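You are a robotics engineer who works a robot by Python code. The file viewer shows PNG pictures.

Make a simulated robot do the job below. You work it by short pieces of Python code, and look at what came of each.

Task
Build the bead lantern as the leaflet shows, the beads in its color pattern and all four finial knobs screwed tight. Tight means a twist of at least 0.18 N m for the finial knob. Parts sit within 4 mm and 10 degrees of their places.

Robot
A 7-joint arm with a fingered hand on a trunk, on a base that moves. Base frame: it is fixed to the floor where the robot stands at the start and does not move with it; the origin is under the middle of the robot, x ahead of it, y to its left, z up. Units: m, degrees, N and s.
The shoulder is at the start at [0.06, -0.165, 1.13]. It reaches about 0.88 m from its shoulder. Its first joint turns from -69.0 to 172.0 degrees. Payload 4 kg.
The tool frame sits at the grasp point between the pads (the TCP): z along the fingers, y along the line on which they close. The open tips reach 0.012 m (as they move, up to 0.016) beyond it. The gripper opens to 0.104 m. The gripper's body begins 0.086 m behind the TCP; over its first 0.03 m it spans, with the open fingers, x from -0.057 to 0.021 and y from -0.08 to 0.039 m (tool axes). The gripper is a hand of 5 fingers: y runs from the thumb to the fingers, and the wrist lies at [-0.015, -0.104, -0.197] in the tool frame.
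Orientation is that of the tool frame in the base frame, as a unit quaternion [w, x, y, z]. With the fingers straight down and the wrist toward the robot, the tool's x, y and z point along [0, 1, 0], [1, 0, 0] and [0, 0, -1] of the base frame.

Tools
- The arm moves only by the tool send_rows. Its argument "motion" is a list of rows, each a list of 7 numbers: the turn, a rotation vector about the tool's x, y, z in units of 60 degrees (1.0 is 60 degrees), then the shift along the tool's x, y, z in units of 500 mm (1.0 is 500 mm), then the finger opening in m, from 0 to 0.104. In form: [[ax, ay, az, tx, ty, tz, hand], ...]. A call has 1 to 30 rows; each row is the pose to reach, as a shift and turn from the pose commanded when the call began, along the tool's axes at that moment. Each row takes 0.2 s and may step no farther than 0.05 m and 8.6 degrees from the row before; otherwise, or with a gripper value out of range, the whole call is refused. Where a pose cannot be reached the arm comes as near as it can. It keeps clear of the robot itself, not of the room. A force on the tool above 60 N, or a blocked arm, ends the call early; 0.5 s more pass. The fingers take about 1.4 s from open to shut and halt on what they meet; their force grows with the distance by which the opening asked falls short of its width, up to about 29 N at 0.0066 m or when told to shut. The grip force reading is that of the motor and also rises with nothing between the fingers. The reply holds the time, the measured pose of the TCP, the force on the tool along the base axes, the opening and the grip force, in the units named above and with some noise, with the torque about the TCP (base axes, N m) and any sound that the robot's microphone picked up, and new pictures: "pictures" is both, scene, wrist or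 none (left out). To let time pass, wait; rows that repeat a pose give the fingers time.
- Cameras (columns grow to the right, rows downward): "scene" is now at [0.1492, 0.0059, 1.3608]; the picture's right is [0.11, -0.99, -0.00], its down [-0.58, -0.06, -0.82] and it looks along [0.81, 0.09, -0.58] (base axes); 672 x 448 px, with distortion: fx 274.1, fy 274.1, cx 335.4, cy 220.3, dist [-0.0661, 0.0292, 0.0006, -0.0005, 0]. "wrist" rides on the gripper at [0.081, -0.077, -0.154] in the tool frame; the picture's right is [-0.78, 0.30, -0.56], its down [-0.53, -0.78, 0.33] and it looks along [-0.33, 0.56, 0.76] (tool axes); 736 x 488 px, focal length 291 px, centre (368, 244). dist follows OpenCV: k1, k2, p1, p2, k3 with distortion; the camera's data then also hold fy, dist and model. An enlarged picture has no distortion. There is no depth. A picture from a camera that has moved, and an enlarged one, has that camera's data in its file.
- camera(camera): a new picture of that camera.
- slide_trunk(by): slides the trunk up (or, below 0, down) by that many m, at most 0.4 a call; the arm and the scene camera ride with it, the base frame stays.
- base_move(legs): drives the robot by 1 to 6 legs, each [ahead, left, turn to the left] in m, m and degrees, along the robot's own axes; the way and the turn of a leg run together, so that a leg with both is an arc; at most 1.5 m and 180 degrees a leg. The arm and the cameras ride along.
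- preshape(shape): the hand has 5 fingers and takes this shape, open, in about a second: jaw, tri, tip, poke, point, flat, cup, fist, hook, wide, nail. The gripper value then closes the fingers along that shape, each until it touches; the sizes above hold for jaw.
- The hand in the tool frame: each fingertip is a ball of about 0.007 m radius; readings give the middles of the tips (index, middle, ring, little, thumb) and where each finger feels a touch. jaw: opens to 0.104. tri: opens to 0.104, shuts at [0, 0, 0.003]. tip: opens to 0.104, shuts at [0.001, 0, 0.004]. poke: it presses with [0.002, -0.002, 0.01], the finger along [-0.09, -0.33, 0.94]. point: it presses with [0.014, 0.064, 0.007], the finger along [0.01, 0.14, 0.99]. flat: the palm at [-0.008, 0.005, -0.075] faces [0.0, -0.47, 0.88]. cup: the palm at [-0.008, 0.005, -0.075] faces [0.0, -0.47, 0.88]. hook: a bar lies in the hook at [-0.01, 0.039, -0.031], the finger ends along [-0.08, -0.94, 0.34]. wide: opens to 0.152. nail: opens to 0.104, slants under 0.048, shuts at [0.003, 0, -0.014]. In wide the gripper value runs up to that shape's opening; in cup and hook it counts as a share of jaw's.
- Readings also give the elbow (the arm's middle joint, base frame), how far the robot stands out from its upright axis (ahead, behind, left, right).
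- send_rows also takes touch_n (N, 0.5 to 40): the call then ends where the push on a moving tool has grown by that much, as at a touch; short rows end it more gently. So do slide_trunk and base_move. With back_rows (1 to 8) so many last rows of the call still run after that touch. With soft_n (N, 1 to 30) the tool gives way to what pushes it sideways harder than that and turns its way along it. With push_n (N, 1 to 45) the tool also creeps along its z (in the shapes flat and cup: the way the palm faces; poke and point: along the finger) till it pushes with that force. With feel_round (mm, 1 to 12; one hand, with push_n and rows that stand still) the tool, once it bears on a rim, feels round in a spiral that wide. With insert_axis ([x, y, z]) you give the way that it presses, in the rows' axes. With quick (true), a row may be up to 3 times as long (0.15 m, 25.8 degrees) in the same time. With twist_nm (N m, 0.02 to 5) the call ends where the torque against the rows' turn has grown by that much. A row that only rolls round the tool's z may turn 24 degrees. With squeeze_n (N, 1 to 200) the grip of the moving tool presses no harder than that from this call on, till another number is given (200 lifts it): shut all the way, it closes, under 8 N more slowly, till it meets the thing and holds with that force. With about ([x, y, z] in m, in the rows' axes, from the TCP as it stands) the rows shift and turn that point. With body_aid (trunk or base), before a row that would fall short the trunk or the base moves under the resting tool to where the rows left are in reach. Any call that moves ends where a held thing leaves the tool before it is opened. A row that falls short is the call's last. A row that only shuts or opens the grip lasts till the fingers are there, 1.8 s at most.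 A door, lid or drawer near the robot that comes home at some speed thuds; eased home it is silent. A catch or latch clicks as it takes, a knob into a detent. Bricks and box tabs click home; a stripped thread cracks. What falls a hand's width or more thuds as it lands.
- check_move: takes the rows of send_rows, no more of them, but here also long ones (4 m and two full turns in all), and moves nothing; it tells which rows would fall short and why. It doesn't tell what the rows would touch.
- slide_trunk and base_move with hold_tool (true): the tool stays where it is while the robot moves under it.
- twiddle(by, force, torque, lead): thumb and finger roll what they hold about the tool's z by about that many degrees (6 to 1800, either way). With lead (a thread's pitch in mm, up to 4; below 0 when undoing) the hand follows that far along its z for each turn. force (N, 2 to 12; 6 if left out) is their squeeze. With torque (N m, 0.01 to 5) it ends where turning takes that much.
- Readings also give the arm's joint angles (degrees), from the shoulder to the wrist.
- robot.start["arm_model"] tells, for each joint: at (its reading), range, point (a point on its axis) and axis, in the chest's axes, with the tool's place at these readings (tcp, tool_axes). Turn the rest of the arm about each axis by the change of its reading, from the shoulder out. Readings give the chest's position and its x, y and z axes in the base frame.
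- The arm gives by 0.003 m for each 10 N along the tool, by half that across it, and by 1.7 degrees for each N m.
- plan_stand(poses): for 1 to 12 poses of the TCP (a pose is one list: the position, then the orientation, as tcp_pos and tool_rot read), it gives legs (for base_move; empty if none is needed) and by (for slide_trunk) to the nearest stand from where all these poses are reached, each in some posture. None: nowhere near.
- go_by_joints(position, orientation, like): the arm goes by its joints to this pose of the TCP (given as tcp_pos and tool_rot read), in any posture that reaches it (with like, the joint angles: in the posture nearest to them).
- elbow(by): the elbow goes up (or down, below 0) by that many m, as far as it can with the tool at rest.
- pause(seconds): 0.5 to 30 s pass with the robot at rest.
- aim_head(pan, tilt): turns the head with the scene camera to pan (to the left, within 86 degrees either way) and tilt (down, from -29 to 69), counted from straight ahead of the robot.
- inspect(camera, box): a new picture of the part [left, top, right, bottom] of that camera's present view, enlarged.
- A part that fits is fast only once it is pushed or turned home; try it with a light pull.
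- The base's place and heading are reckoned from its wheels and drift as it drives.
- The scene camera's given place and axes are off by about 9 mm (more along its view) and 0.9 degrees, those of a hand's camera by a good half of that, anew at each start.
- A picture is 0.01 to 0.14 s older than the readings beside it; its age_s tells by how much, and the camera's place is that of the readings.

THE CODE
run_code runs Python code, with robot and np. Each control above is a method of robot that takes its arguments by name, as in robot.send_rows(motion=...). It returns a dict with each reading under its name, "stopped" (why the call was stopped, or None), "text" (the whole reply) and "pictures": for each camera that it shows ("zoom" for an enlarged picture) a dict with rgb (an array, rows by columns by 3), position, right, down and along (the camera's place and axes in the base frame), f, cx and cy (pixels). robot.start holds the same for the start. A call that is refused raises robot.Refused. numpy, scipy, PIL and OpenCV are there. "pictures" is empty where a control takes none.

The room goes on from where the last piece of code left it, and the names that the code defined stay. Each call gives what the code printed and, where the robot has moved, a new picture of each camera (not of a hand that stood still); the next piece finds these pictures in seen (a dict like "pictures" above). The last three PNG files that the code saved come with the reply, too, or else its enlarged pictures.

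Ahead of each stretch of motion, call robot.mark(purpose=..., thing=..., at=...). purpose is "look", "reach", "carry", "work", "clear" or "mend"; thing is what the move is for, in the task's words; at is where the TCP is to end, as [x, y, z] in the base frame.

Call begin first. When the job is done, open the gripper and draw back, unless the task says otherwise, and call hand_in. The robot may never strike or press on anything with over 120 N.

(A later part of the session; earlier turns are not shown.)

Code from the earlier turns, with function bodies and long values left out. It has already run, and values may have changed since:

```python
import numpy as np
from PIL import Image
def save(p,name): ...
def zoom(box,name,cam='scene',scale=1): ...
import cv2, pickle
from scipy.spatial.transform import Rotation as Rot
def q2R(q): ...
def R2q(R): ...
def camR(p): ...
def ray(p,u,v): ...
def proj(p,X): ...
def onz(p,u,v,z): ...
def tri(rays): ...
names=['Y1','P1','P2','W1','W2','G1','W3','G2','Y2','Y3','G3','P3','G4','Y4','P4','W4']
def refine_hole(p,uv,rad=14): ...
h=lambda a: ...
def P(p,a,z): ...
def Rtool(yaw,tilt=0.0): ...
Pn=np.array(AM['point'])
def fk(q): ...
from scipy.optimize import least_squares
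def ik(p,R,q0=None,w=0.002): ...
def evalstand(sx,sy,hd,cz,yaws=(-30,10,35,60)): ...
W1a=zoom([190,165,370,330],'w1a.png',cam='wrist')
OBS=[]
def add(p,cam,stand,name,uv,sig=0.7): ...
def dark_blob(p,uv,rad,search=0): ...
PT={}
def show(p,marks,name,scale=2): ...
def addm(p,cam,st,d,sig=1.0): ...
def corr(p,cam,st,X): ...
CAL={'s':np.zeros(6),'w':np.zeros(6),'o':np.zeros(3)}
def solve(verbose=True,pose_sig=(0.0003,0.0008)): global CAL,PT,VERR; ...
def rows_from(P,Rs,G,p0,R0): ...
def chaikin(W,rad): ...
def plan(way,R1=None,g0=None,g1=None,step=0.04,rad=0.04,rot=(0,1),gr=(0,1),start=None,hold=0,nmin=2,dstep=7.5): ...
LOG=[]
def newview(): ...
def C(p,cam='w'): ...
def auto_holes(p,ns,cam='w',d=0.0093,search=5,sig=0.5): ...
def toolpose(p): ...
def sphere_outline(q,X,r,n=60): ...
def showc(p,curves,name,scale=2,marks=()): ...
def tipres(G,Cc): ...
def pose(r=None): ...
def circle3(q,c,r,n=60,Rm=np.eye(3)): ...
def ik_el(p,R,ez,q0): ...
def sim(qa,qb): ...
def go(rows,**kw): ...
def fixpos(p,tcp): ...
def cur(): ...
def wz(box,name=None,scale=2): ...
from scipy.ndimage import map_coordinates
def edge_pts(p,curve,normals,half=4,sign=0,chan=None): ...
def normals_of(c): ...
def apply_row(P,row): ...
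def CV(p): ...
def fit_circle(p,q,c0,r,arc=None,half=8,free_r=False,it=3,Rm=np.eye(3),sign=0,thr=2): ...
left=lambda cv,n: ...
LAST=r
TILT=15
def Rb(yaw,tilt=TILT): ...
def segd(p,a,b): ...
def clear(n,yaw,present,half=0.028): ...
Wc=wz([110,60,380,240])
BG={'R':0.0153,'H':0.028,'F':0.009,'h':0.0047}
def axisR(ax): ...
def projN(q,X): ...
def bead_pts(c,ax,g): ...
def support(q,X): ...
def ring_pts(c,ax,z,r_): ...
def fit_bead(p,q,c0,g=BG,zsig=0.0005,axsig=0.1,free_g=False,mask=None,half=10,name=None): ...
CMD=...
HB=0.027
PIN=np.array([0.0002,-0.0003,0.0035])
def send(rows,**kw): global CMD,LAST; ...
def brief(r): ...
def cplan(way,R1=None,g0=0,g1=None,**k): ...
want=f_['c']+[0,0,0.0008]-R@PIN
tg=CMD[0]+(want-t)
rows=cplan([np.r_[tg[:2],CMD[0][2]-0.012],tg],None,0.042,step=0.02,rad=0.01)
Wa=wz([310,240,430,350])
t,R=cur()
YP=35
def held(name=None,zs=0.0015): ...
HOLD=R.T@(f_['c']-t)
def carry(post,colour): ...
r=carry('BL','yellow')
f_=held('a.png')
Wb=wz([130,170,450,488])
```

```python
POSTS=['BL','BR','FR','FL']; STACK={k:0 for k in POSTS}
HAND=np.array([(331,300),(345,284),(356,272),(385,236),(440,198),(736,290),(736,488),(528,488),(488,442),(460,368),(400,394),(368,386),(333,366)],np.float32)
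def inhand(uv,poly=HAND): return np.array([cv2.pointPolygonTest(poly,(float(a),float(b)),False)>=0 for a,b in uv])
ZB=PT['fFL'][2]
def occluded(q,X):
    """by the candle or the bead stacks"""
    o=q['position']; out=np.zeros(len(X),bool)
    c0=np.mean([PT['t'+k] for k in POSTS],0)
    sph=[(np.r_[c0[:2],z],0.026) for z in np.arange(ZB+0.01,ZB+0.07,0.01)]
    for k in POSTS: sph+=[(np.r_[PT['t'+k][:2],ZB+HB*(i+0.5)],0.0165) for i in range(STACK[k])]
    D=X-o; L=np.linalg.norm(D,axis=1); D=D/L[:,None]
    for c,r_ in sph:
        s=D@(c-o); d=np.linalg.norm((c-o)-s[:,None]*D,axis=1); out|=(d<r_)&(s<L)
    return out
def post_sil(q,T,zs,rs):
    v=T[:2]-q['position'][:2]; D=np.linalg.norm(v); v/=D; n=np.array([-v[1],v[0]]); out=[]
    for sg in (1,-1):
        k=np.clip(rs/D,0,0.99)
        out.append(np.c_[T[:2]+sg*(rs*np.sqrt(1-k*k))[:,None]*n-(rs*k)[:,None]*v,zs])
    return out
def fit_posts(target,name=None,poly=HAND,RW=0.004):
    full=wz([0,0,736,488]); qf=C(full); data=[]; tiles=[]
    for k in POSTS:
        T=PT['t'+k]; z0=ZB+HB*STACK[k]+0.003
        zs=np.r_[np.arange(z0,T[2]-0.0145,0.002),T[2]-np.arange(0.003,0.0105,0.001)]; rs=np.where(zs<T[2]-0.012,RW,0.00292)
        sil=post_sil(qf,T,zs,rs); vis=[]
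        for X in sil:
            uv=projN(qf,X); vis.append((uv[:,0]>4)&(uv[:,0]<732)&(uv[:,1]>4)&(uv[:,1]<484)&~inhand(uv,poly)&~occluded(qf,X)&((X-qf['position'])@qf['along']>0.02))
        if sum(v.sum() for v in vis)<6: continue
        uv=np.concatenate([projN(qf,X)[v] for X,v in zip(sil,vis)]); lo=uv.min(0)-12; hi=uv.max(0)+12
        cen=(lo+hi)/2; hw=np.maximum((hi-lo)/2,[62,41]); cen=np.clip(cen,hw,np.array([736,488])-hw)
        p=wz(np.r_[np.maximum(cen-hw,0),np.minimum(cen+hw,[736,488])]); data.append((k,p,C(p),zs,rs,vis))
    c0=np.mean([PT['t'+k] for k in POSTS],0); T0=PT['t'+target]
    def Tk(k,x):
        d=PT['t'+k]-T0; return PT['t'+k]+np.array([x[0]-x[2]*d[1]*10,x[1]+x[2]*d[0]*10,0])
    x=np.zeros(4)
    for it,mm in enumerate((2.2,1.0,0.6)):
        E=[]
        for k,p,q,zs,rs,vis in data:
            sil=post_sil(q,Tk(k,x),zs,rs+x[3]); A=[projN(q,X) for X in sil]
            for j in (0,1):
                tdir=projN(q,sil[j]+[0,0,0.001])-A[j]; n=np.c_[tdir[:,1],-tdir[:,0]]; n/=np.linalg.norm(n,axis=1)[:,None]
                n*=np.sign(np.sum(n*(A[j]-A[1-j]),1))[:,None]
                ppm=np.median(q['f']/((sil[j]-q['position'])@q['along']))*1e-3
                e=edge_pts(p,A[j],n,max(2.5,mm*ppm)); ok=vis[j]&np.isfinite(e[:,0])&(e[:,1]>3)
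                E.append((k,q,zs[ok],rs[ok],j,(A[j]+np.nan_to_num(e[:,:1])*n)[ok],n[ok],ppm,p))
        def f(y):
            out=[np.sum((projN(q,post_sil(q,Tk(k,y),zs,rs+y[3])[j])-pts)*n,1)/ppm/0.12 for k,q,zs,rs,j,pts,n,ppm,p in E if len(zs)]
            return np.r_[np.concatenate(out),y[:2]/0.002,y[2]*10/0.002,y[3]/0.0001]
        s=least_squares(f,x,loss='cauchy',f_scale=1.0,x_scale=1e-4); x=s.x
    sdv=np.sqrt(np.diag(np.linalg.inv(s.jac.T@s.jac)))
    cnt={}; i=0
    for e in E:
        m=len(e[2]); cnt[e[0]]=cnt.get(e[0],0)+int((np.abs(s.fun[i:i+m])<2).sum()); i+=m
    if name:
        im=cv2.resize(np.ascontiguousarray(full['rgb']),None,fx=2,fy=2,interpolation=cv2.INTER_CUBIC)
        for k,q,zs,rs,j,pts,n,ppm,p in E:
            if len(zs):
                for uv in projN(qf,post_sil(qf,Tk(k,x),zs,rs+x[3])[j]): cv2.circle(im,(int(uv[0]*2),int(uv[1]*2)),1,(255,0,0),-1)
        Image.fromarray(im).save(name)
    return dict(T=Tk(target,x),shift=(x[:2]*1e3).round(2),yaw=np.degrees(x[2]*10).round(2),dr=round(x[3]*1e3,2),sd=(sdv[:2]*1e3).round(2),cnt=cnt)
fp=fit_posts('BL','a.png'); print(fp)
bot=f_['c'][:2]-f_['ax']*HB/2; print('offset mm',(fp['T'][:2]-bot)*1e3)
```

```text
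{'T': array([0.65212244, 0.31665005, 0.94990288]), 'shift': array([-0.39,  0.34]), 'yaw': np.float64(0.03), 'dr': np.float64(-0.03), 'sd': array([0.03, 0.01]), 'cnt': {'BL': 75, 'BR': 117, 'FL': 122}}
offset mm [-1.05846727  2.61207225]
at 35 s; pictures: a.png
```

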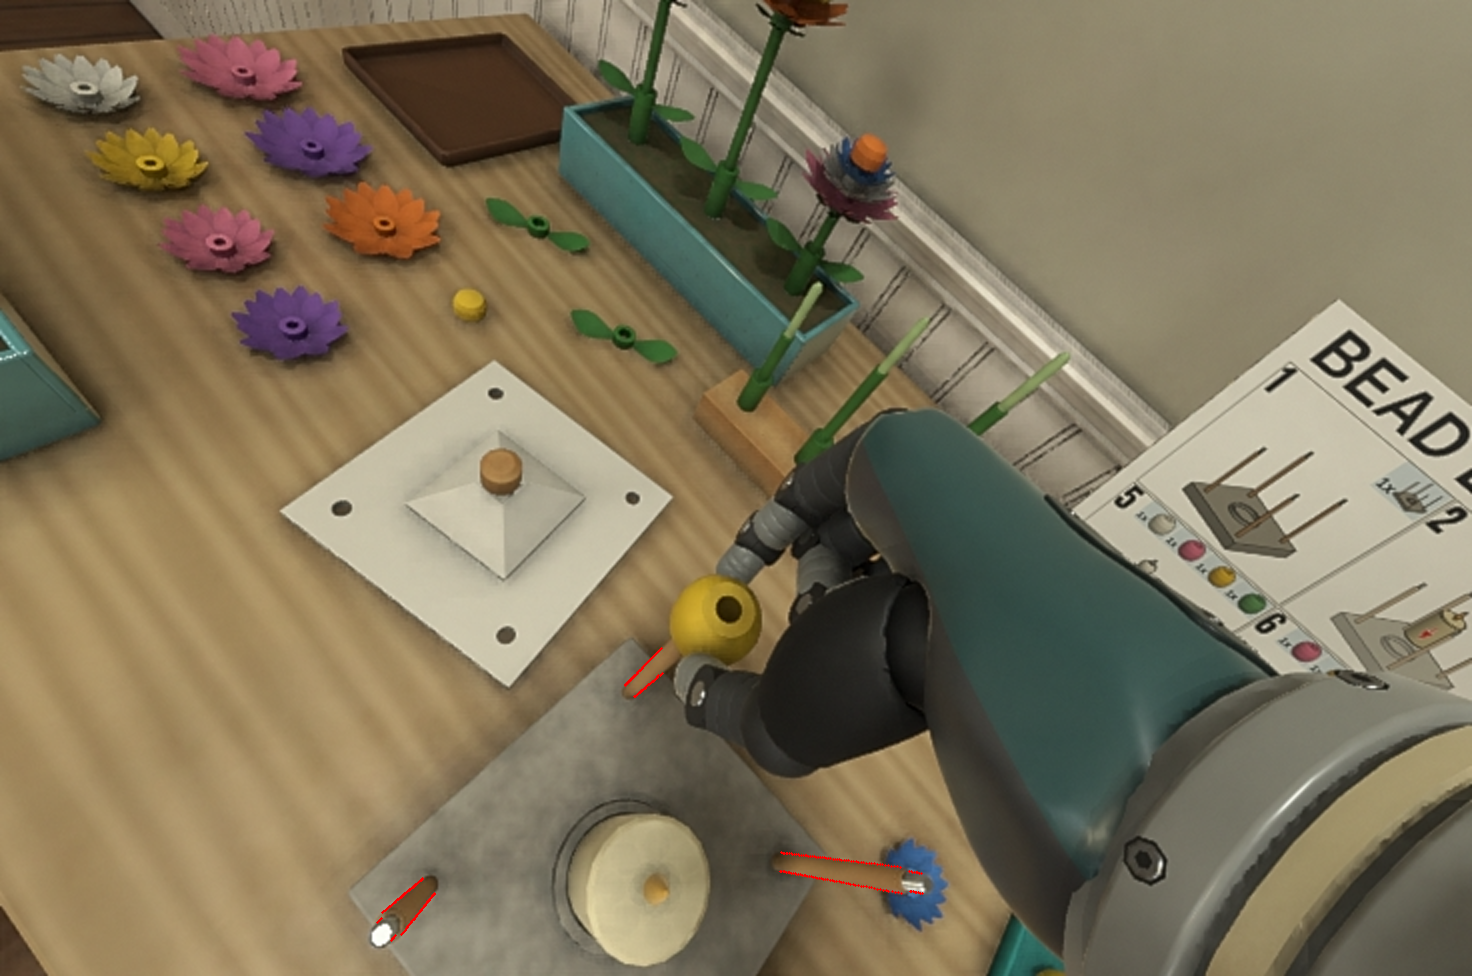

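```python
def thread_on(f_,fp,post,colour,depth=0.052,touch=3.0):
    d=np.r_[fp['T'][:2]-(f_['c'][:2]-f_['ax']*HB/4),0]; T=fp['T']
    zend=max(T[2]-depth,ZB+HB*(STACK[post]+0.5)+0.002); D=f_['c'][2]-zend
    p0,R0=CMD; robot.mark(purpose='carry',thing=colour+' bead',at=[float(v) for v in p0+d-[0,0,D]])
    dz=np.r_[0.0008,0.003,np.linspace(0.003,D,int(np.ceil((D-0.003)/0.005))+1)[1:]]
    Pp=[p0+d-[0,0,z] for z in dz]
    print('corr',(d*1e3).round(1),'down',round(D,4))
    return go(rows_from(Pp,[R0]*len(Pp),[0]*len(Pp),p0,R0),touch_n=touch)
r=thread_on(f_,fp,'BL','yellow')
f_=held('a.png'); print(f_['c'],f_['ax'],f_['n'],f_['tool'])
zoom([310,220,420,320],'b.png',scale=2)
```

```text
corr [-1.   2.6  0. ] down 0.07
t 37.1 pos [0.6524 0.3175 0.9569] yaw 35.0 F [-0.3, -0.9, -0.7] M [0.01, 0.02, 0.01] w 0.0261 gf 8.3 stop stopped in row 7: the force on the tool changed by as much as was asked; the commanded pose now lies on the row's line, as far along as the tool got
   > touch: [[0.0005, 0.0144, 0.0046], -, -, -, [-0.0015, -0.0144, 0.0032]]
   meas-cmd [-0.3 -0.2  0. ] [-0.09 -0.12 -0.03]
   q [81.8, 34.4, -76.9, 99.4, 70.5, -62.3, 45.8] elbow [0.4942, -0.0898, 1.0939]
[0.6516586  0.31787713 0.95081897] [-0.03314744  0.03032743] (46, 71) [-0.00079774 -0.00040111  0.00611695]
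at 37 s; pictures: scene, wrist, a.png, b.png
```

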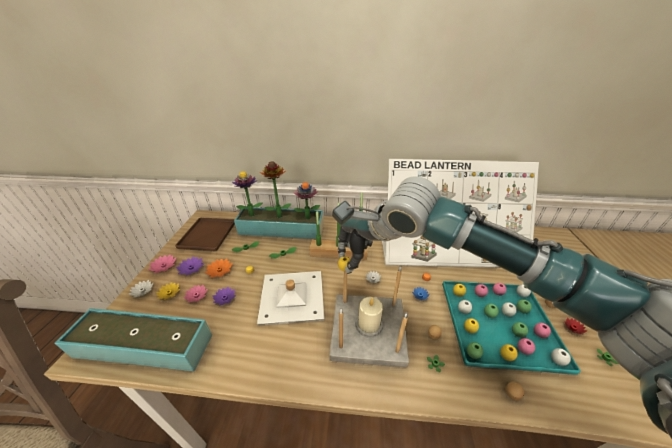

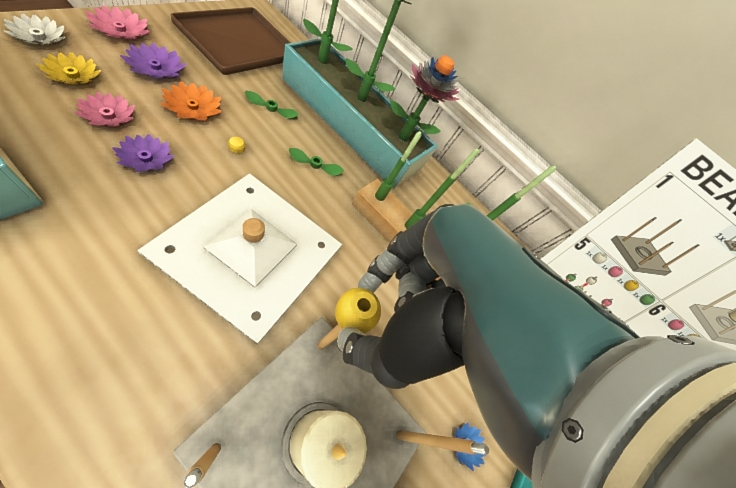

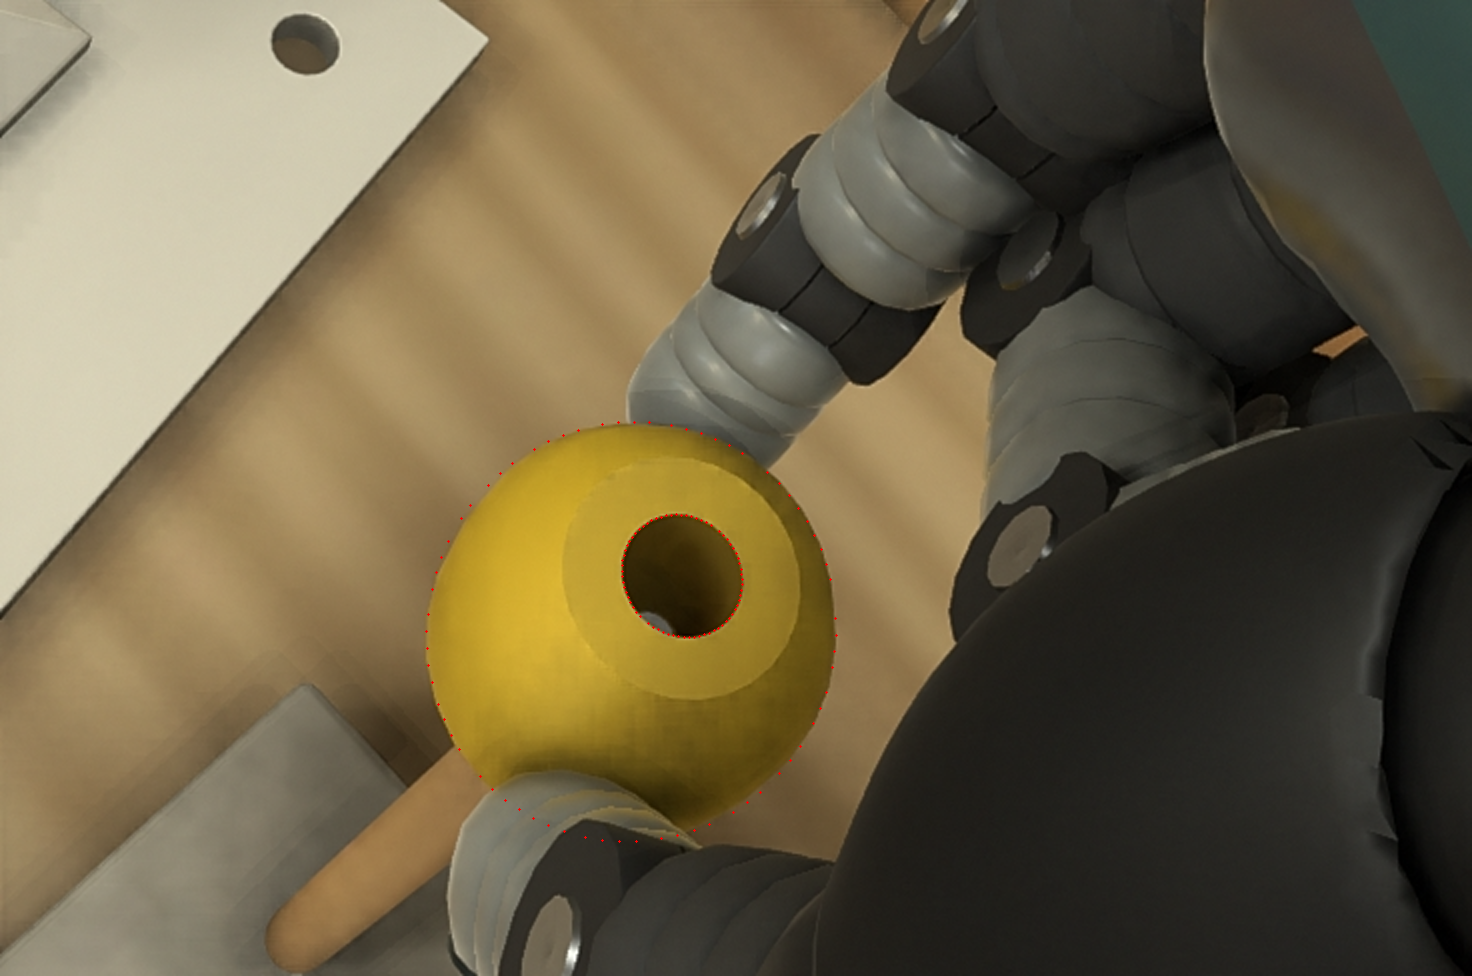

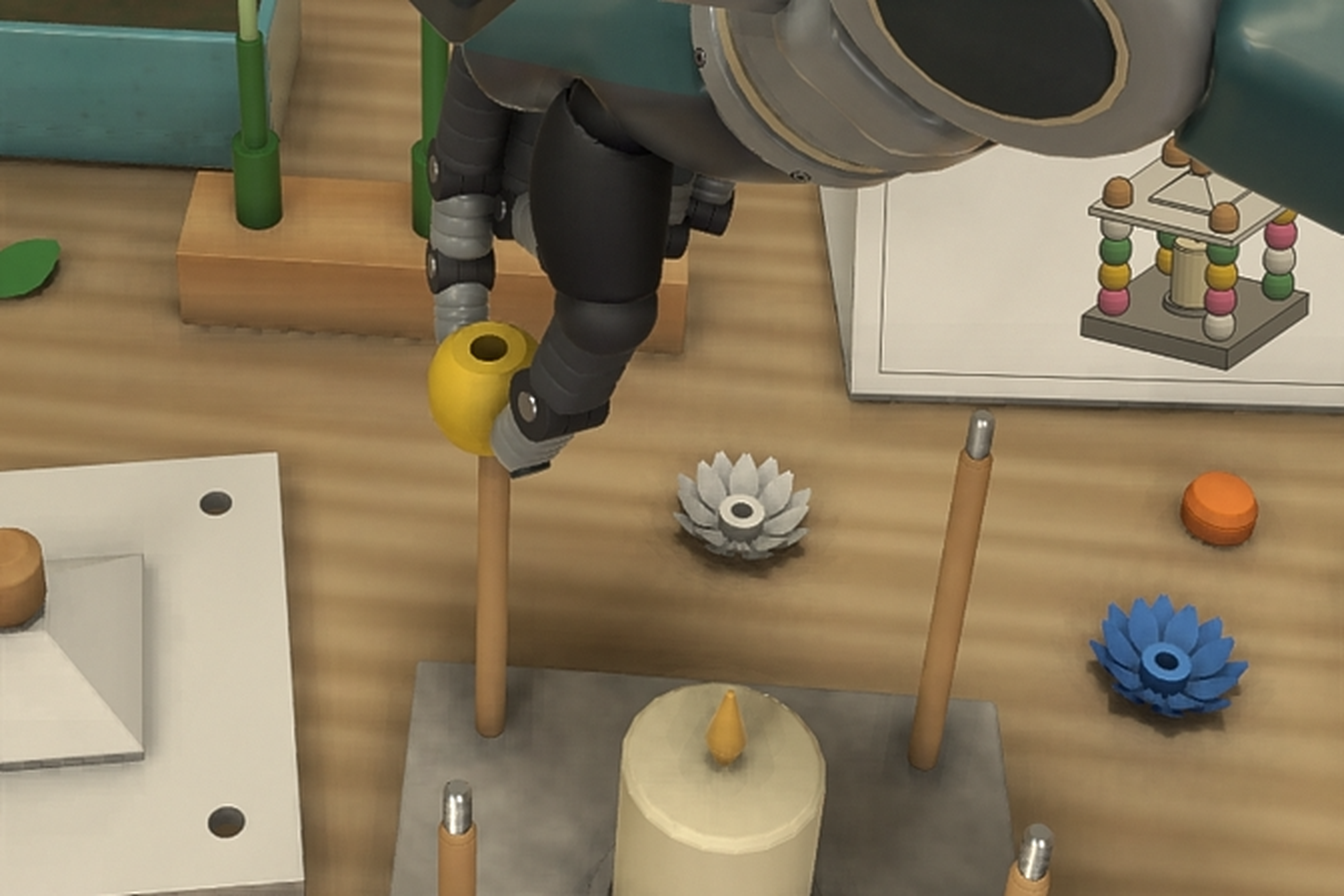

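```python
fp=fit_posts('BL'); print(fp)
r=thread_on(f_,fp,'BL','yellow',touch=4.0)
f_=held('a.png'); print(f_['c'],f_['ax'],f_['n'],f_['tool'])
zoom([310,220,420,320],'b.png',scale=2)
```

```text
{'T': array([0.65229134, 0.31647505, 0.94990288]), 'shift': array([-0.23,  0.17]), 'yaw': np.float64(0.02), 'dr': np.float64(-0.02), 'sd': array([0.06, 0.01]), 'cnt': {'BL': 47, 'BR': 117, 'FL': 126}}
corr [ 0.4 -1.2  0. ] down 0.0529
t 40.0 pos [0.6525 0.3157 0.9036] yaw 35.0 F [0.1, -0.4, -0.2] M [0.02, 0.02, -0.02] w 0.0254 gf 7.9 stop None
   > touch: [[0.0002, 0.0155, 0.0042], -, -, -, [-0.0009, -0.0148, 0.0028]]
   meas-cmd [-0.7 -0.7 -0.4] [ 0.03 -0.14 -0.02]
   q [76.4, 34.8, -78.6, 99.2, 65.5, -58.0, 45.9] elbow [0.4903, -0.0966, 1.0659]
[0.65189168 0.31699179 0.89745313] [0.00053887 0.00496904] (43, 38) [-0.00027017  0.00022161  0.00626326]
at 40 s; pictures: scene, wrist, a.png, b.png
```

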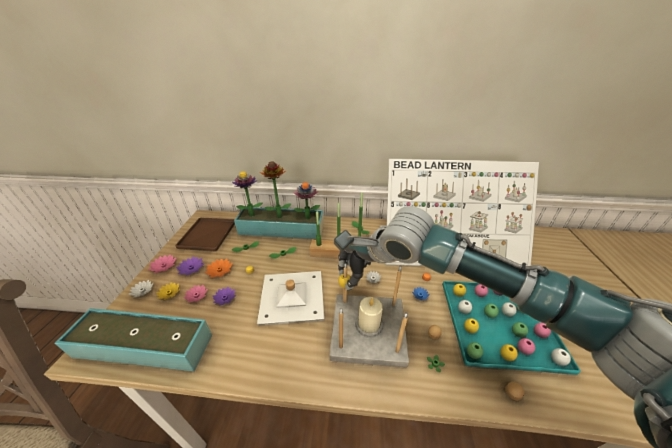

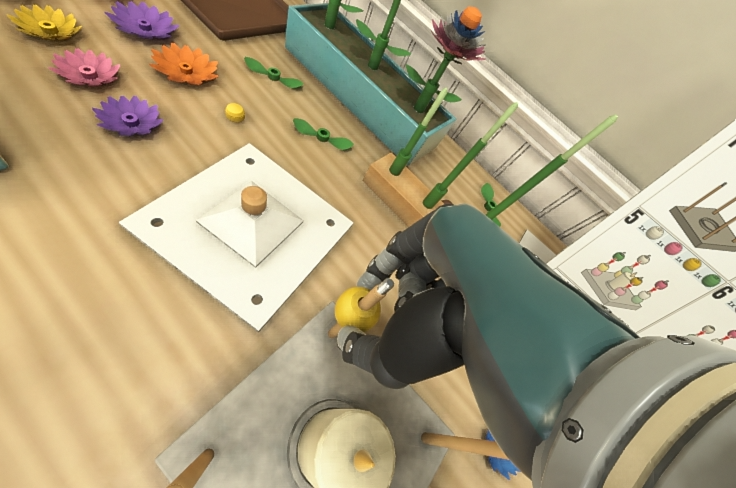

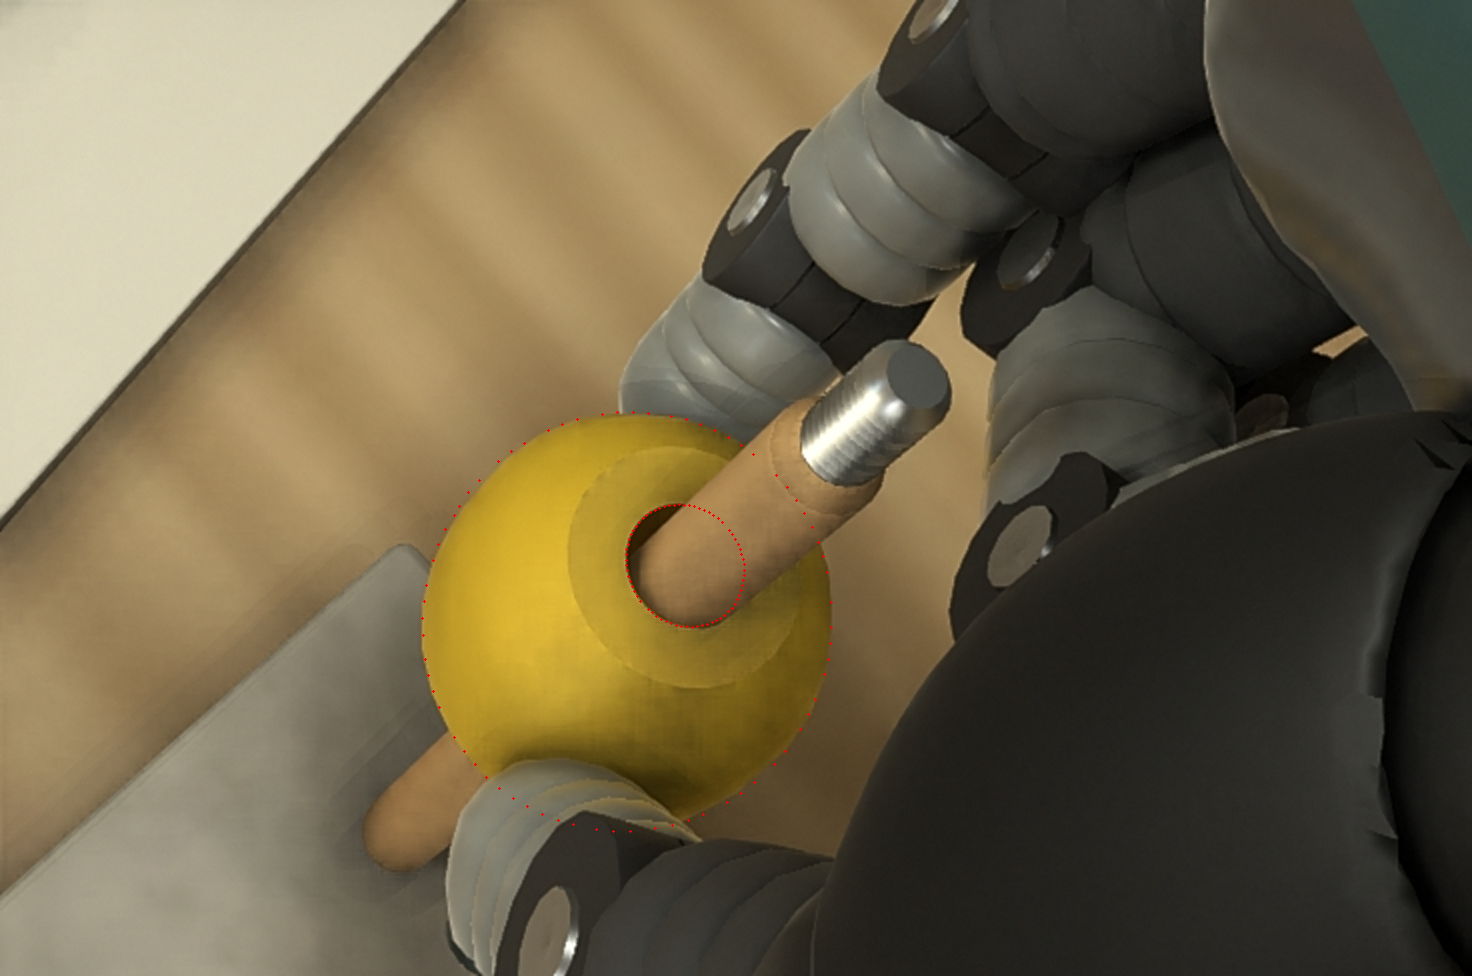

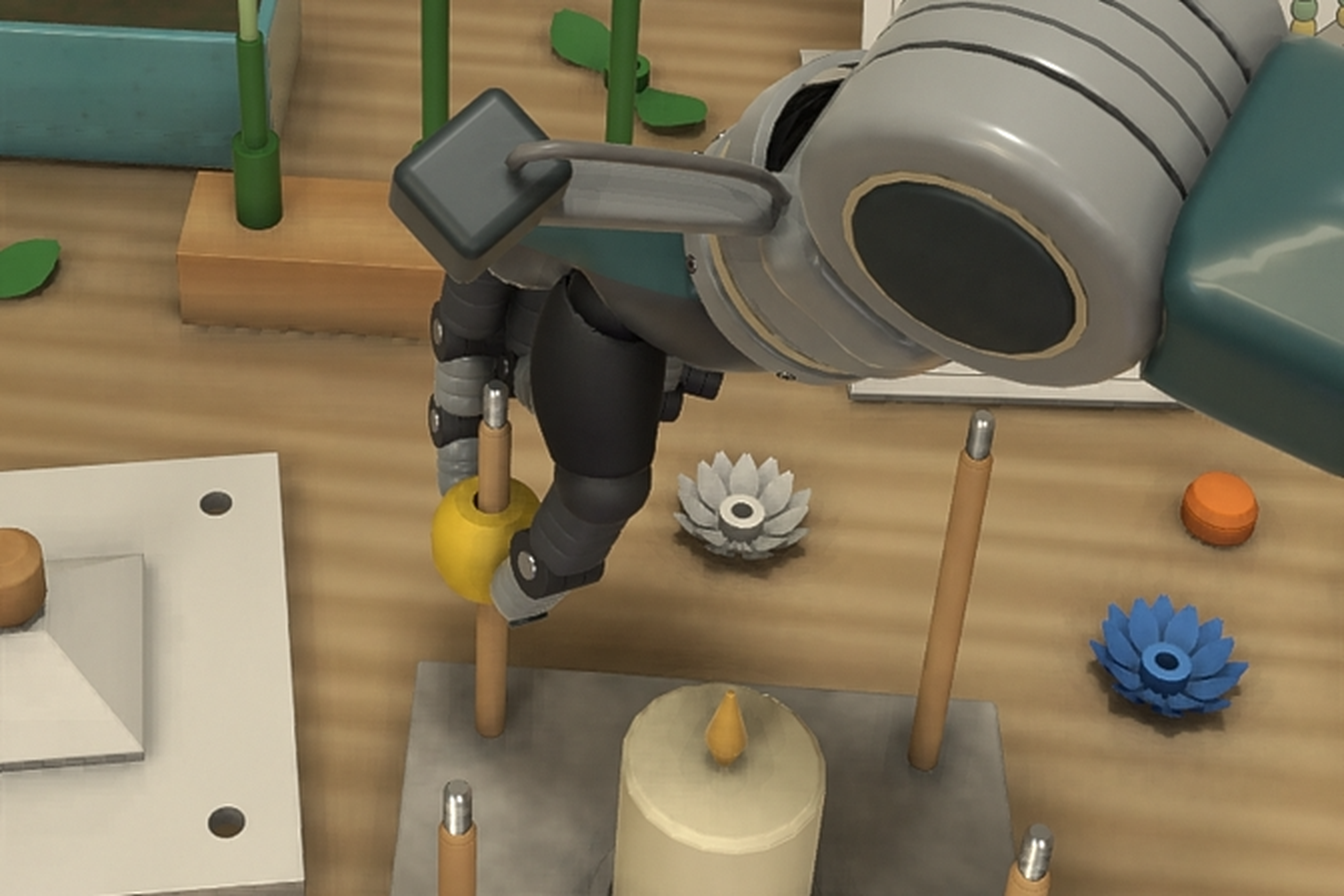

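```python
RB=0.0155
q=C(W1a)
TR=np.array([onz(q,u/2,v/2,0.8125)[:2] for u,v in [(662,26),(1200,400),(975,958),(243,585)]]); print(TR)
def clear(n,yaw,present,half=0.0265,up=0.002):
    c=PT[n]-[0,0,HB/2-up]; R=Rb(yaw); m=1
    for sgn in (1,-1):
        for dy,dz,rr in ((0,0,0.0075),(0.006,-0.012,0.009),(0.012,-0.025,0.0095)):
            s=c+R@np.array([0,sgn*(half+dy),dz])
            for o in present:
                if o!=n:
                    dd=s-(PT[o]-[0,0,HB/2])
                    m=min(m,(np.linalg.norm(dd[:2]) if dz==0 else np.linalg.norm(dd))-rr-RB)
            if dz==0:
                for i in range(4): m=min(m,segd(s,np.r_[TR[i],0.8115],np.r_[TR[(i+1)%4],0.8115])-rr-0.002)
    return m
yaws=np.arange(-30,81,10)
print('rim only',yaws)
for n in names: print(n,np.array([clear(n,y,[])*1e3 for y in yaws]).round(0))
SEQ=[('BL','Y'),('BR','G'),('FR','W'),('FL','P'),('BL','G'),('BR','W'),('FR','P'),('FL','Y'),('BL','W'),('BR','P'),('FR','Y'),('FL','G'),('BL','P'),('BR','Y'),('FR','G'),('FL','W')]
present=[n for n in names if n!='Y3']
def ymax(n): return 40 if n in('W1',) else (50 if n in ('P2','G2') else 65)
def best(n,pres):
    o=[(min(clear(n,y,pres),0.006)*1e3-0.03*abs(y-35),y,clear(n,y,pres)*1e3) for y in range(-15,ymax(n)+1,5)]
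    return max(o)
pres=list(present); ORDER=[]
for post,col in SEQ[1:]:
    cand=[(best(n,pres)[0]-best(n,[])[0]-0.5*PT[n][0],n) for n in pres if n[0]==col]; n=max(cand)[1]; b=best(n,pres)
    ORDER.append((post,n,b[1])); pres.remove(n); print(post,n,b[1],round(b[2],1))
```

```text
[[ 0.79283611  0.07909102]
 [ 0.83086404 -0.1353596 ]
 [ 0.61978463 -0.17430955]
 [ 0.57900153  0.03942978]]
rim only [-30 -20 -10   0  10  20  30  40  50  60  70  80]
Y1 [ 3.  1. -0. -1. -1. -1. -1.  1.  3.  3.  1. -0.]
P1 [ 1. -1. -2. -2. -2. -2. -2. -1.  1.  3.  6. 10.]
P2 [-2. -1.  0.  1.  1.  1.  0. -1. -2. -2. -0.  2.]
W1 [-2. -1. -0.  1.  1.  1. -0. -1. -2. -2. -2. -1.]
W2 [ 6.  9. 13. 17. 22. 18. 14. 10.  6.  3.  1. -0.]
G1 [59. 56. 54. 53. 53. 53. 54. 56. 59. 61. 59. 57.]
W3 [52. 50. 48. 46. 46. 46. 48. 50. 52. 54. 51. 49.]
G2 [17. 20. 24. 29. 33. 29. 25. 21. 17. 14. 11.  9.]
Y2 [ 6.  9. 13. 17. 22. 18. 13. 10.  6.  3.  1. -0.]
Y3 [54. 51. 49. 48. 47. 47. 49. 50. 53. 53. 51. 49.]
G3 [51. 48. 46. 45. 45. 45. 46. 48. 51. 51. 49. 47.]
P3 [ 6. 10. 14. 18. 22. 18. 14. 10.  7.  4.  2.  0.]
G4 [-1. -2. -2. -2. -2. -2. -2. -2. -1. -2. -2. -1.]
Y4 [-1. -2. -2. -2. -2. -2. -2. -2. -2.  0.  3.  7.]
P4 [12.  9.  8.  6.  6.  6.  7.  9. 11. 14. 18. 22.]
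W4 [-2. -2. -2. -1. -1. -1. -2. -2. -2. -1. -2. -2.]
BR G4 50 -1.5
FR W4 20 -1.0
FL P3 35 11.4
BL G1 35 9.3
BR W3 35 7.7
FR P1 65 4.5
FL Y4 65 1.4
BL W1 15 1.0
BR P2 15 1.2
FR Y1 55 4.1
FL G2 35 22.6
BL P4 55 7.4
BR Y2 45 6.9
FR G3 35 47.0
FL W2 35 11.6
at 40 s; pictures: none, as the robot has not moved
```

```python
pics={}
for o in OBS:
    if o[3] in('G4',): pics[id(o[0])]=o
def Cany(o):
    e=VERR.get((o[1],o[2],o[0].get('vid',0)),np.zeros(6)); return corr(o[0],o[1],o[2],{**CAL,o[1]:CAL[o[1]]+e})
for side,(a,b,rg) in {'left':(TR[3],TR[0],(0.1,0.5)),'front':(TR[2],TR[3],(0.55,0.9))}.items():
    u=(b-a)/np.linalg.norm(b-a); n=np.array([-u[1],u[0]])  # outward
    if np.dot(n,a-TR.mean(0))<0: n=-n
    strips=[]
    for o in pics.values():
        q=Cany(o); s=np.arange(-0.016,0.016,0.0001); L=np.linspace(*rg,40)
        X=np.array([[np.r_[a+(b-a)*l+n*k,0.8125] for k in s] for l in L]); uv=projN(q,X.reshape(-1,3))-0.5
        im=np.stack([map_coordinates(o[0]['rgb'][...,k].astype(float),[uv[:,1],uv[:,0]],order=1,cval=np.nan) for k in range(3)],-1).reshape(len(L),len(s),3)
        pr=np.nanmedian(im,0); g=np.nan_to_num(np.linalg.norm(np.gradient(cv2.GaussianBlur(pr,(1,7),1.5),axis=0),axis=1))
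        pk=[(round(s[i]*1e3,1),round(g[i],1)) for i in range(2,len(s)-2) if g[i]>=g[max(0,i-6):i+7].max() and g[i]>1.2]
        sc=np.dot(q['position'][:2]-a,n); hz=q['position'][2]-0.8125
        print(side,o[1],o[2],o[0].get('vid',0),'angle',round(np.degrees(np.arctan2(sc,hz)),1),[(float(x),float(y)) for x,y in pk])
        strips.append(np.nan_to_num(im))
    Image.fromarray(cv2.resize(np.concatenate(strips).astype(np.uint8),None,fx=3,fy=2)).save(side+'.png')
```

```text
left s 0 0 angle 4.4 [(-0.7, 2.1), (0.5, 7.3), (3.9, 7.6), (4.7, 7.9)]
left w 0 0 angle -27.9 [(-15.8, 4.8), (-14.8, 3.2), (-13.8, 3.5), (-5.5, 2.2), (-1.8, 1.2), (0.8, 4.4), (3.5, 8.4)]
left s 1 0 angle 23.1 [(0.6, 5.7), (3.8, 2.7), (5.1, 2.6), (8.1, 6.2)]
left w 1 0 angle -4.2 [(-3.1, 2.0), (-1.3, 2.0), (0.1, 6.2), (3.7, 5.6)]
left w 1 2 angle 38.3 [(0.4, 5.0), (3.2, 2.8), (5.4, 1.3), (7.0, 1.5), (8.9, 1.7), (10.0, 1.4), (10.9, 1.4), (12.3, 4.9), (13.5, 6.8), (15.3, 1.5)]
left w 1 9 angle -24.6 [(-6.1, 2.4), (-4.5, 2.3), (-3.5, 2.2), (-2.1, 1.5), (0.9, 5.6), (3.7, 7.0)]
front s 0 0 angle 38.0 [(-11.4, 1.2), (-10.4, 2.2), (-0.0, 5.9), (3.1, 2.5), (4.8, 1.5), (6.9, 1.5), (7.8, 1.4), (9.2, 1.7), (11.5, 3.2), (13.4, 6.3)]
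front w 0 0 angle 33.8 [(-12.0, 1.3), (0.1, 6.0), (3.4, 2.4), (5.8, 1.8), (7.6, 1.8), (10.6, 3.7), (11.7, 3.1), (13.4, 1.9)]
front s 1 0 angle 28.8 [(-10.9, 1.4), (0.1, 5.9), (3.2, 2.8), (4.6, 1.8), (6.0, 2.1), (7.3, 2.6), (10.5, 6.4)]
front w 1 0 angle 16.7 [(0.2, 6.5), (4.1, 3.8), (5.2, 3.3), (6.5, 6.5), (8.8, 1.2), (10.3, 1.2)]
front w 1 2 angle 15.2 [(-14.5, 2.4), (-11.4, 2.2), (0.1, 7.9), (4.3, 4.6), (6.1, 8.2)]
front w 1 9 angle -0.4 [(-3.0, 3.0), (-0.5, 9.1), (3.4, 8.1), (6.3, 1.8), (10.1, 2.3)]
at 40 s; pictures: left.png, front.png
```

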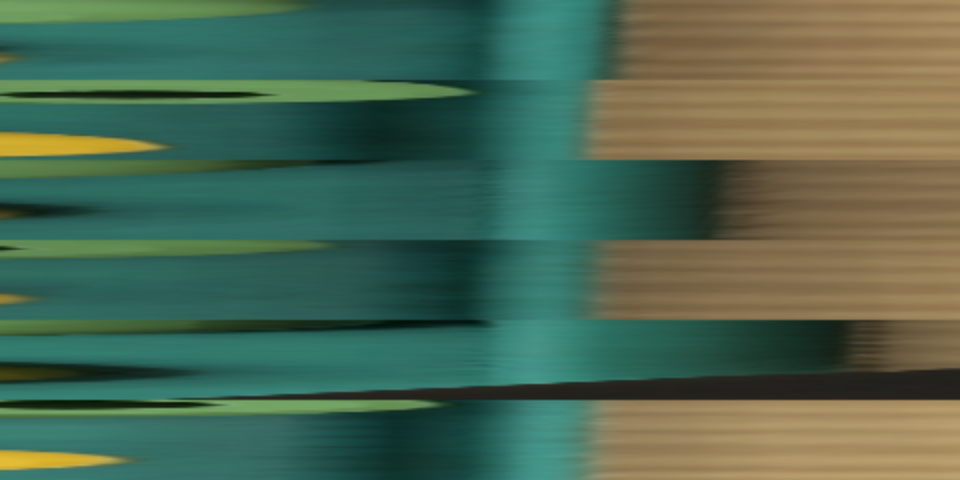

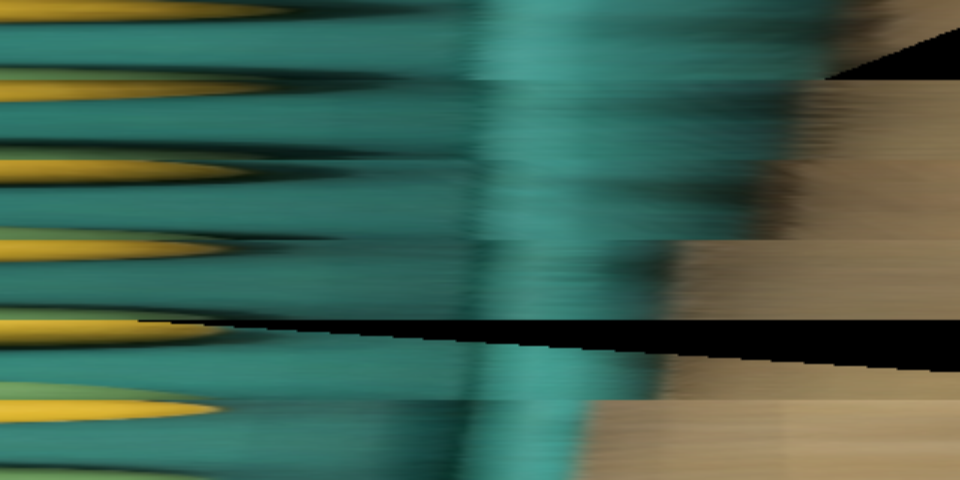

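```python
cen=TR.mean(0); TR=cen+(TR-cen)*(1+0.002/0.1085)
CH=np.array(LAST['chest position']); CA=np.array(LAST['chest axes']).T
SH=CH+CA@Pn[1]; WT=np.array([-0.015,-0.104,-0.197])
def reach(p,R): return np.linalg.norm(p+R@WT-SH)
def upfor(n,yaw):
    for up in np.arange(0.001,0.0056,0.0005):
        if clear(n,yaw,[],half=0.026,up=up)>=0.0006: return up
    return 0.0055
def best(n,pres):
    o=[]
    for y in range(-35,71,5):
        if reach(PT[n]-[0,0,0.01],Rb(y))>0.645: continue
        up=upfor(n,y); cl=clear(n,y,pres,half=0.026,up=0.02*0+up)
        nb=min([np.linalg.norm(((PT[n]+Rb(y)@[0,s*0.026,0])-PT[k])[:2])-0.0075-RB for k in pres if k!=n for s in (1,-1)]+[0.02])
        o.append((min(nb,0.006)*1e3-0.03*abs(y-35)-up*700,y,round(nb*1e3,1),up))
    return max(o)
pres=list(present); ORDER=[]
for post,col in SEQ[1:]:
    cand=[(best(n,pres)[0]-best(n,[])[0]-0.5*PT[n][0],n) for n in pres if n[0]==col]; n=max(cand)[1]; b=best(n,pres)
    ORDER.append((post,n,b[1],b[3])); pres.remove(n); print(post,n,b[1:],round(reach(PT[n],Rb(b[1])),3))
```

```text
BR G4 (50, 20.0, np.float64(0.0035)) 0.447
FR W4 (60, np.float64(17.5), np.float64(0.0025)) 0.566
FL P3 (35, np.float64(17.5), np.float64(0.001)) 0.556
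BL G1 (35, np.float64(15.0), np.float64(0.001)) 0.538
BR W2 (35, np.float64(7.3), np.float64(0.001)) 0.517
FR P1 (50, 20.0, np.float64(0.001)) 0.62
FL Y4 (60, np.float64(17.9), np.float64(0.001)) 0.502
BL W3 (35, np.float64(8.4), np.float64(0.001)) 0.566
BR P2 (20, 20.0, np.float64(0.0035)) 0.588
FR Y2 (35, 20.0, np.float64(0.001)) 0.471
FL G2 (35, np.float64(18.7), np.float64(0.001)) 0.599
BL P4 (55, np.float64(8.1), np.float64(0.001)) 0.531
BR Y1 (35, 20.0, np.float64(0.001)) 0.564
FR G3 (35, 20.0, np.float64(0.001)) 0.524
FL W1 (15, 20.0, np.float64(0.0035)) 0.609
at 40 s; pictures: none, as the robot has not moved
```

```python
OPEN=0.038
BIAS=np.array([-0.0004,-0.0004,0.0])
def leave_and_reach(n,yaw,up,colour,frompost):
    R=Rb(yaw); tg=PT[n]-[0,0,HB/2-up]-R@PIN-BIAS; p0=CMD[0]
    robot.mark(purpose='clear',thing=frompost+' bead',at=[float(p0[0]),float(p0[1]),0.985])
    send([[0,0,0,0,0,0,OPEN]])
    robot.mark(purpose='reach',thing=colour+' bead',at=[float(v) for v in tg])
    d=tg-p0; d[2]=0; L=np.linalg.norm(d); u=d/L
    s=max((p0[1]-0.135)/-u[1],0.05); s=min(s,L-0.05)
    way=[np.r_[p0[:2],0.995],np.r_[(p0+u*s)[:2],0.995],np.r_[tg[:2],0.90],np.r_[tg[:2],tg[2]+0.022]]
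    rows=cplan(way,R,OPEN,rad=[0.025,0.05,0.04],rot=(0.22,0.85),step=0.042)
    P0,R0=CMD
    rows+=rows_from([tg+[0,0,0.012],tg+[0,0,0.004],tg],[R]*3,[OPEN]*3,P0,R0)
    return go(rows)
def look_bead(n,name=None):
    newview(); p=wz([310,240,430,350]); t,R=cur()
    f_=fit_bead(p,C(p),PT[n]-[0,0,HB/2],zsig=0.0008,axsig=0.003,name=name,half=14); f_['tool']=R.T@(f_['c']-t)
    Ry=R@Rot.from_rotvec([0,-np.radians(TILT),0]).as_matrix(); f_['off']=Ry.T@(f_['c']-t-R@PIN)
    print(n,'bead vs pinch (side, along, below) mm',(f_['off']*1e3).round(1),'vs map',((f_['c']-PT[n]+[0,0,HB/2])*1e3).round(1),f_['n'])
    return f_
r=leave_and_reach('G4',55,0.0035,'green','yellow'); STACK['BL']=1
f_=look_bead('G4','a.png')
```

```text
t 41.6 pos [0.6525 0.3159 0.9037] yaw 35.0 F [-0.4, 0.4, 0.1] M [-0.01, 0.0, -0.03] w 0.0363 gf 0.0 stop None
   > mean force: [0.32, -0.32, 0.21]
   meas-cmd [-0.7 -0.6 -0.3] [ 0.05 -0.14 -0.02]
t 45.0 pos [0.6081 0.023  0.826 ] yaw 54.9 F [1.0, -0.4, 5.0] M [0.08, -0.04, -0.02] w 0.0366 gf 0.1 stop None
   > touch: [[-0.0001, 0.0283, 0.0117], -, -, -, [0.0019, -0.0303, 0.0131]]
   meas-cmd [ 0.3 -0.6  2.3] [ 0.38  0.02 -0.11]
   q [58.6, 73.1, -71.9, 99.4, 110.0, -50.7, -28.0] elbow [0.333, -0.2646, 1.0758]
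G4 bead vs pinch (side, along, below) mm [ 0.5 -0.8  5. ] vs map [-0.2 -0.5  0.8] (44, 72)
at 45 s; pictures: scene, wrist, a.png
```

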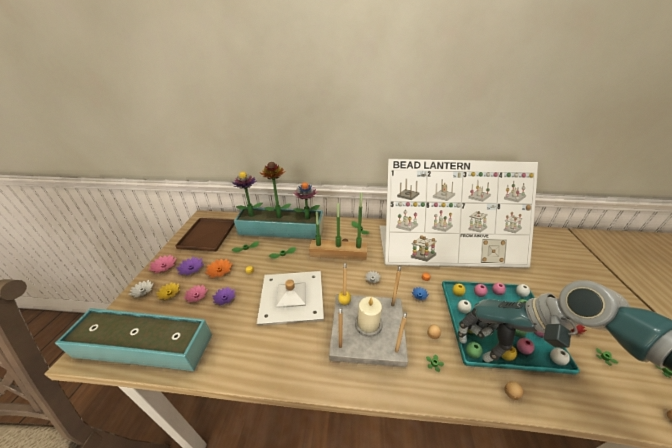

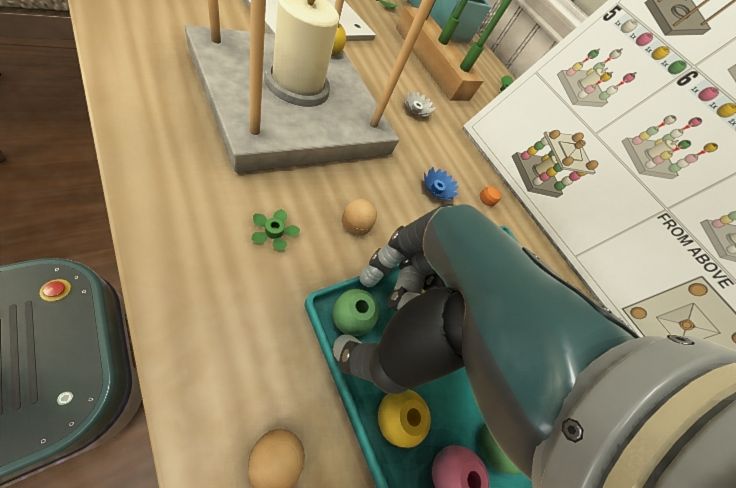

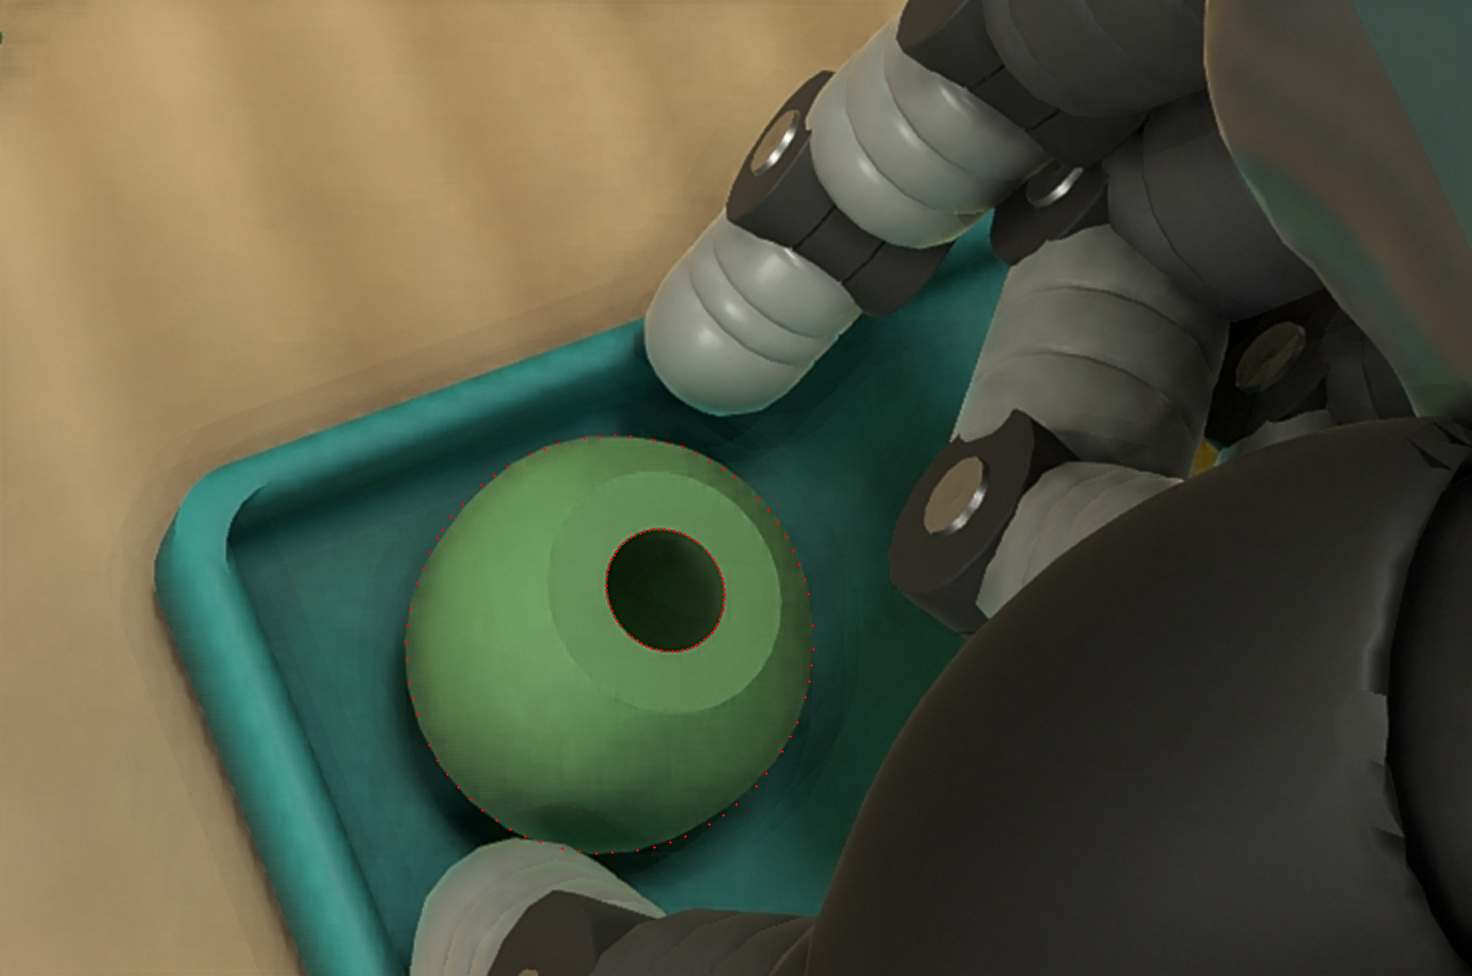

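```python
r=go([[0,0,0,0,0,0,0.0]],squeeze_n=8); print(r['fingertips'])
HOLD=np.array([0.001,-0.0003,0.007]); f_=held('a.png'); print(f_['c'],f_['ax'],f_['n'],f_['tool'])
```

```text
t 45.8 pos [0.6081 0.0234 0.8255] yaw 54.8 F [1.8, 0.8, 5.5] M [0.13, -0.04, -0.01] w 0.0237 gf 3.6 stop None
   > mean force: [1.14, 0.19, 5.65]
   > touch: [[0.0016, 0.0231, 0.0111], -, -, -, [0.0009, -0.0138, 0.0034]]
   meas-cmd [ 0.3 -0.2  1.9] [ 0.58 -0.24 -0.16]
   q [58.5, 73.0, -71.9, 99.3, 110.2, -50.5, -28.2] elbow [0.333, -0.2646, 1.0758]
[[0.0006, 0.0222, 0.0041], [-0.008, -0.0044, -0.0463], [-0.0244, -0.0069, -0.0561], [-0.0369, -0.0084, -0.0623], [0.0, -0.0203, 0.0023]]
[0.60733887 0.02571666 0.81695027] [-0.00338361 -0.00037633] (41, 72) [-0.0003216   0.00138829  0.0087925 ]
at 46 s; pictures: scene, wrist, a.png
```

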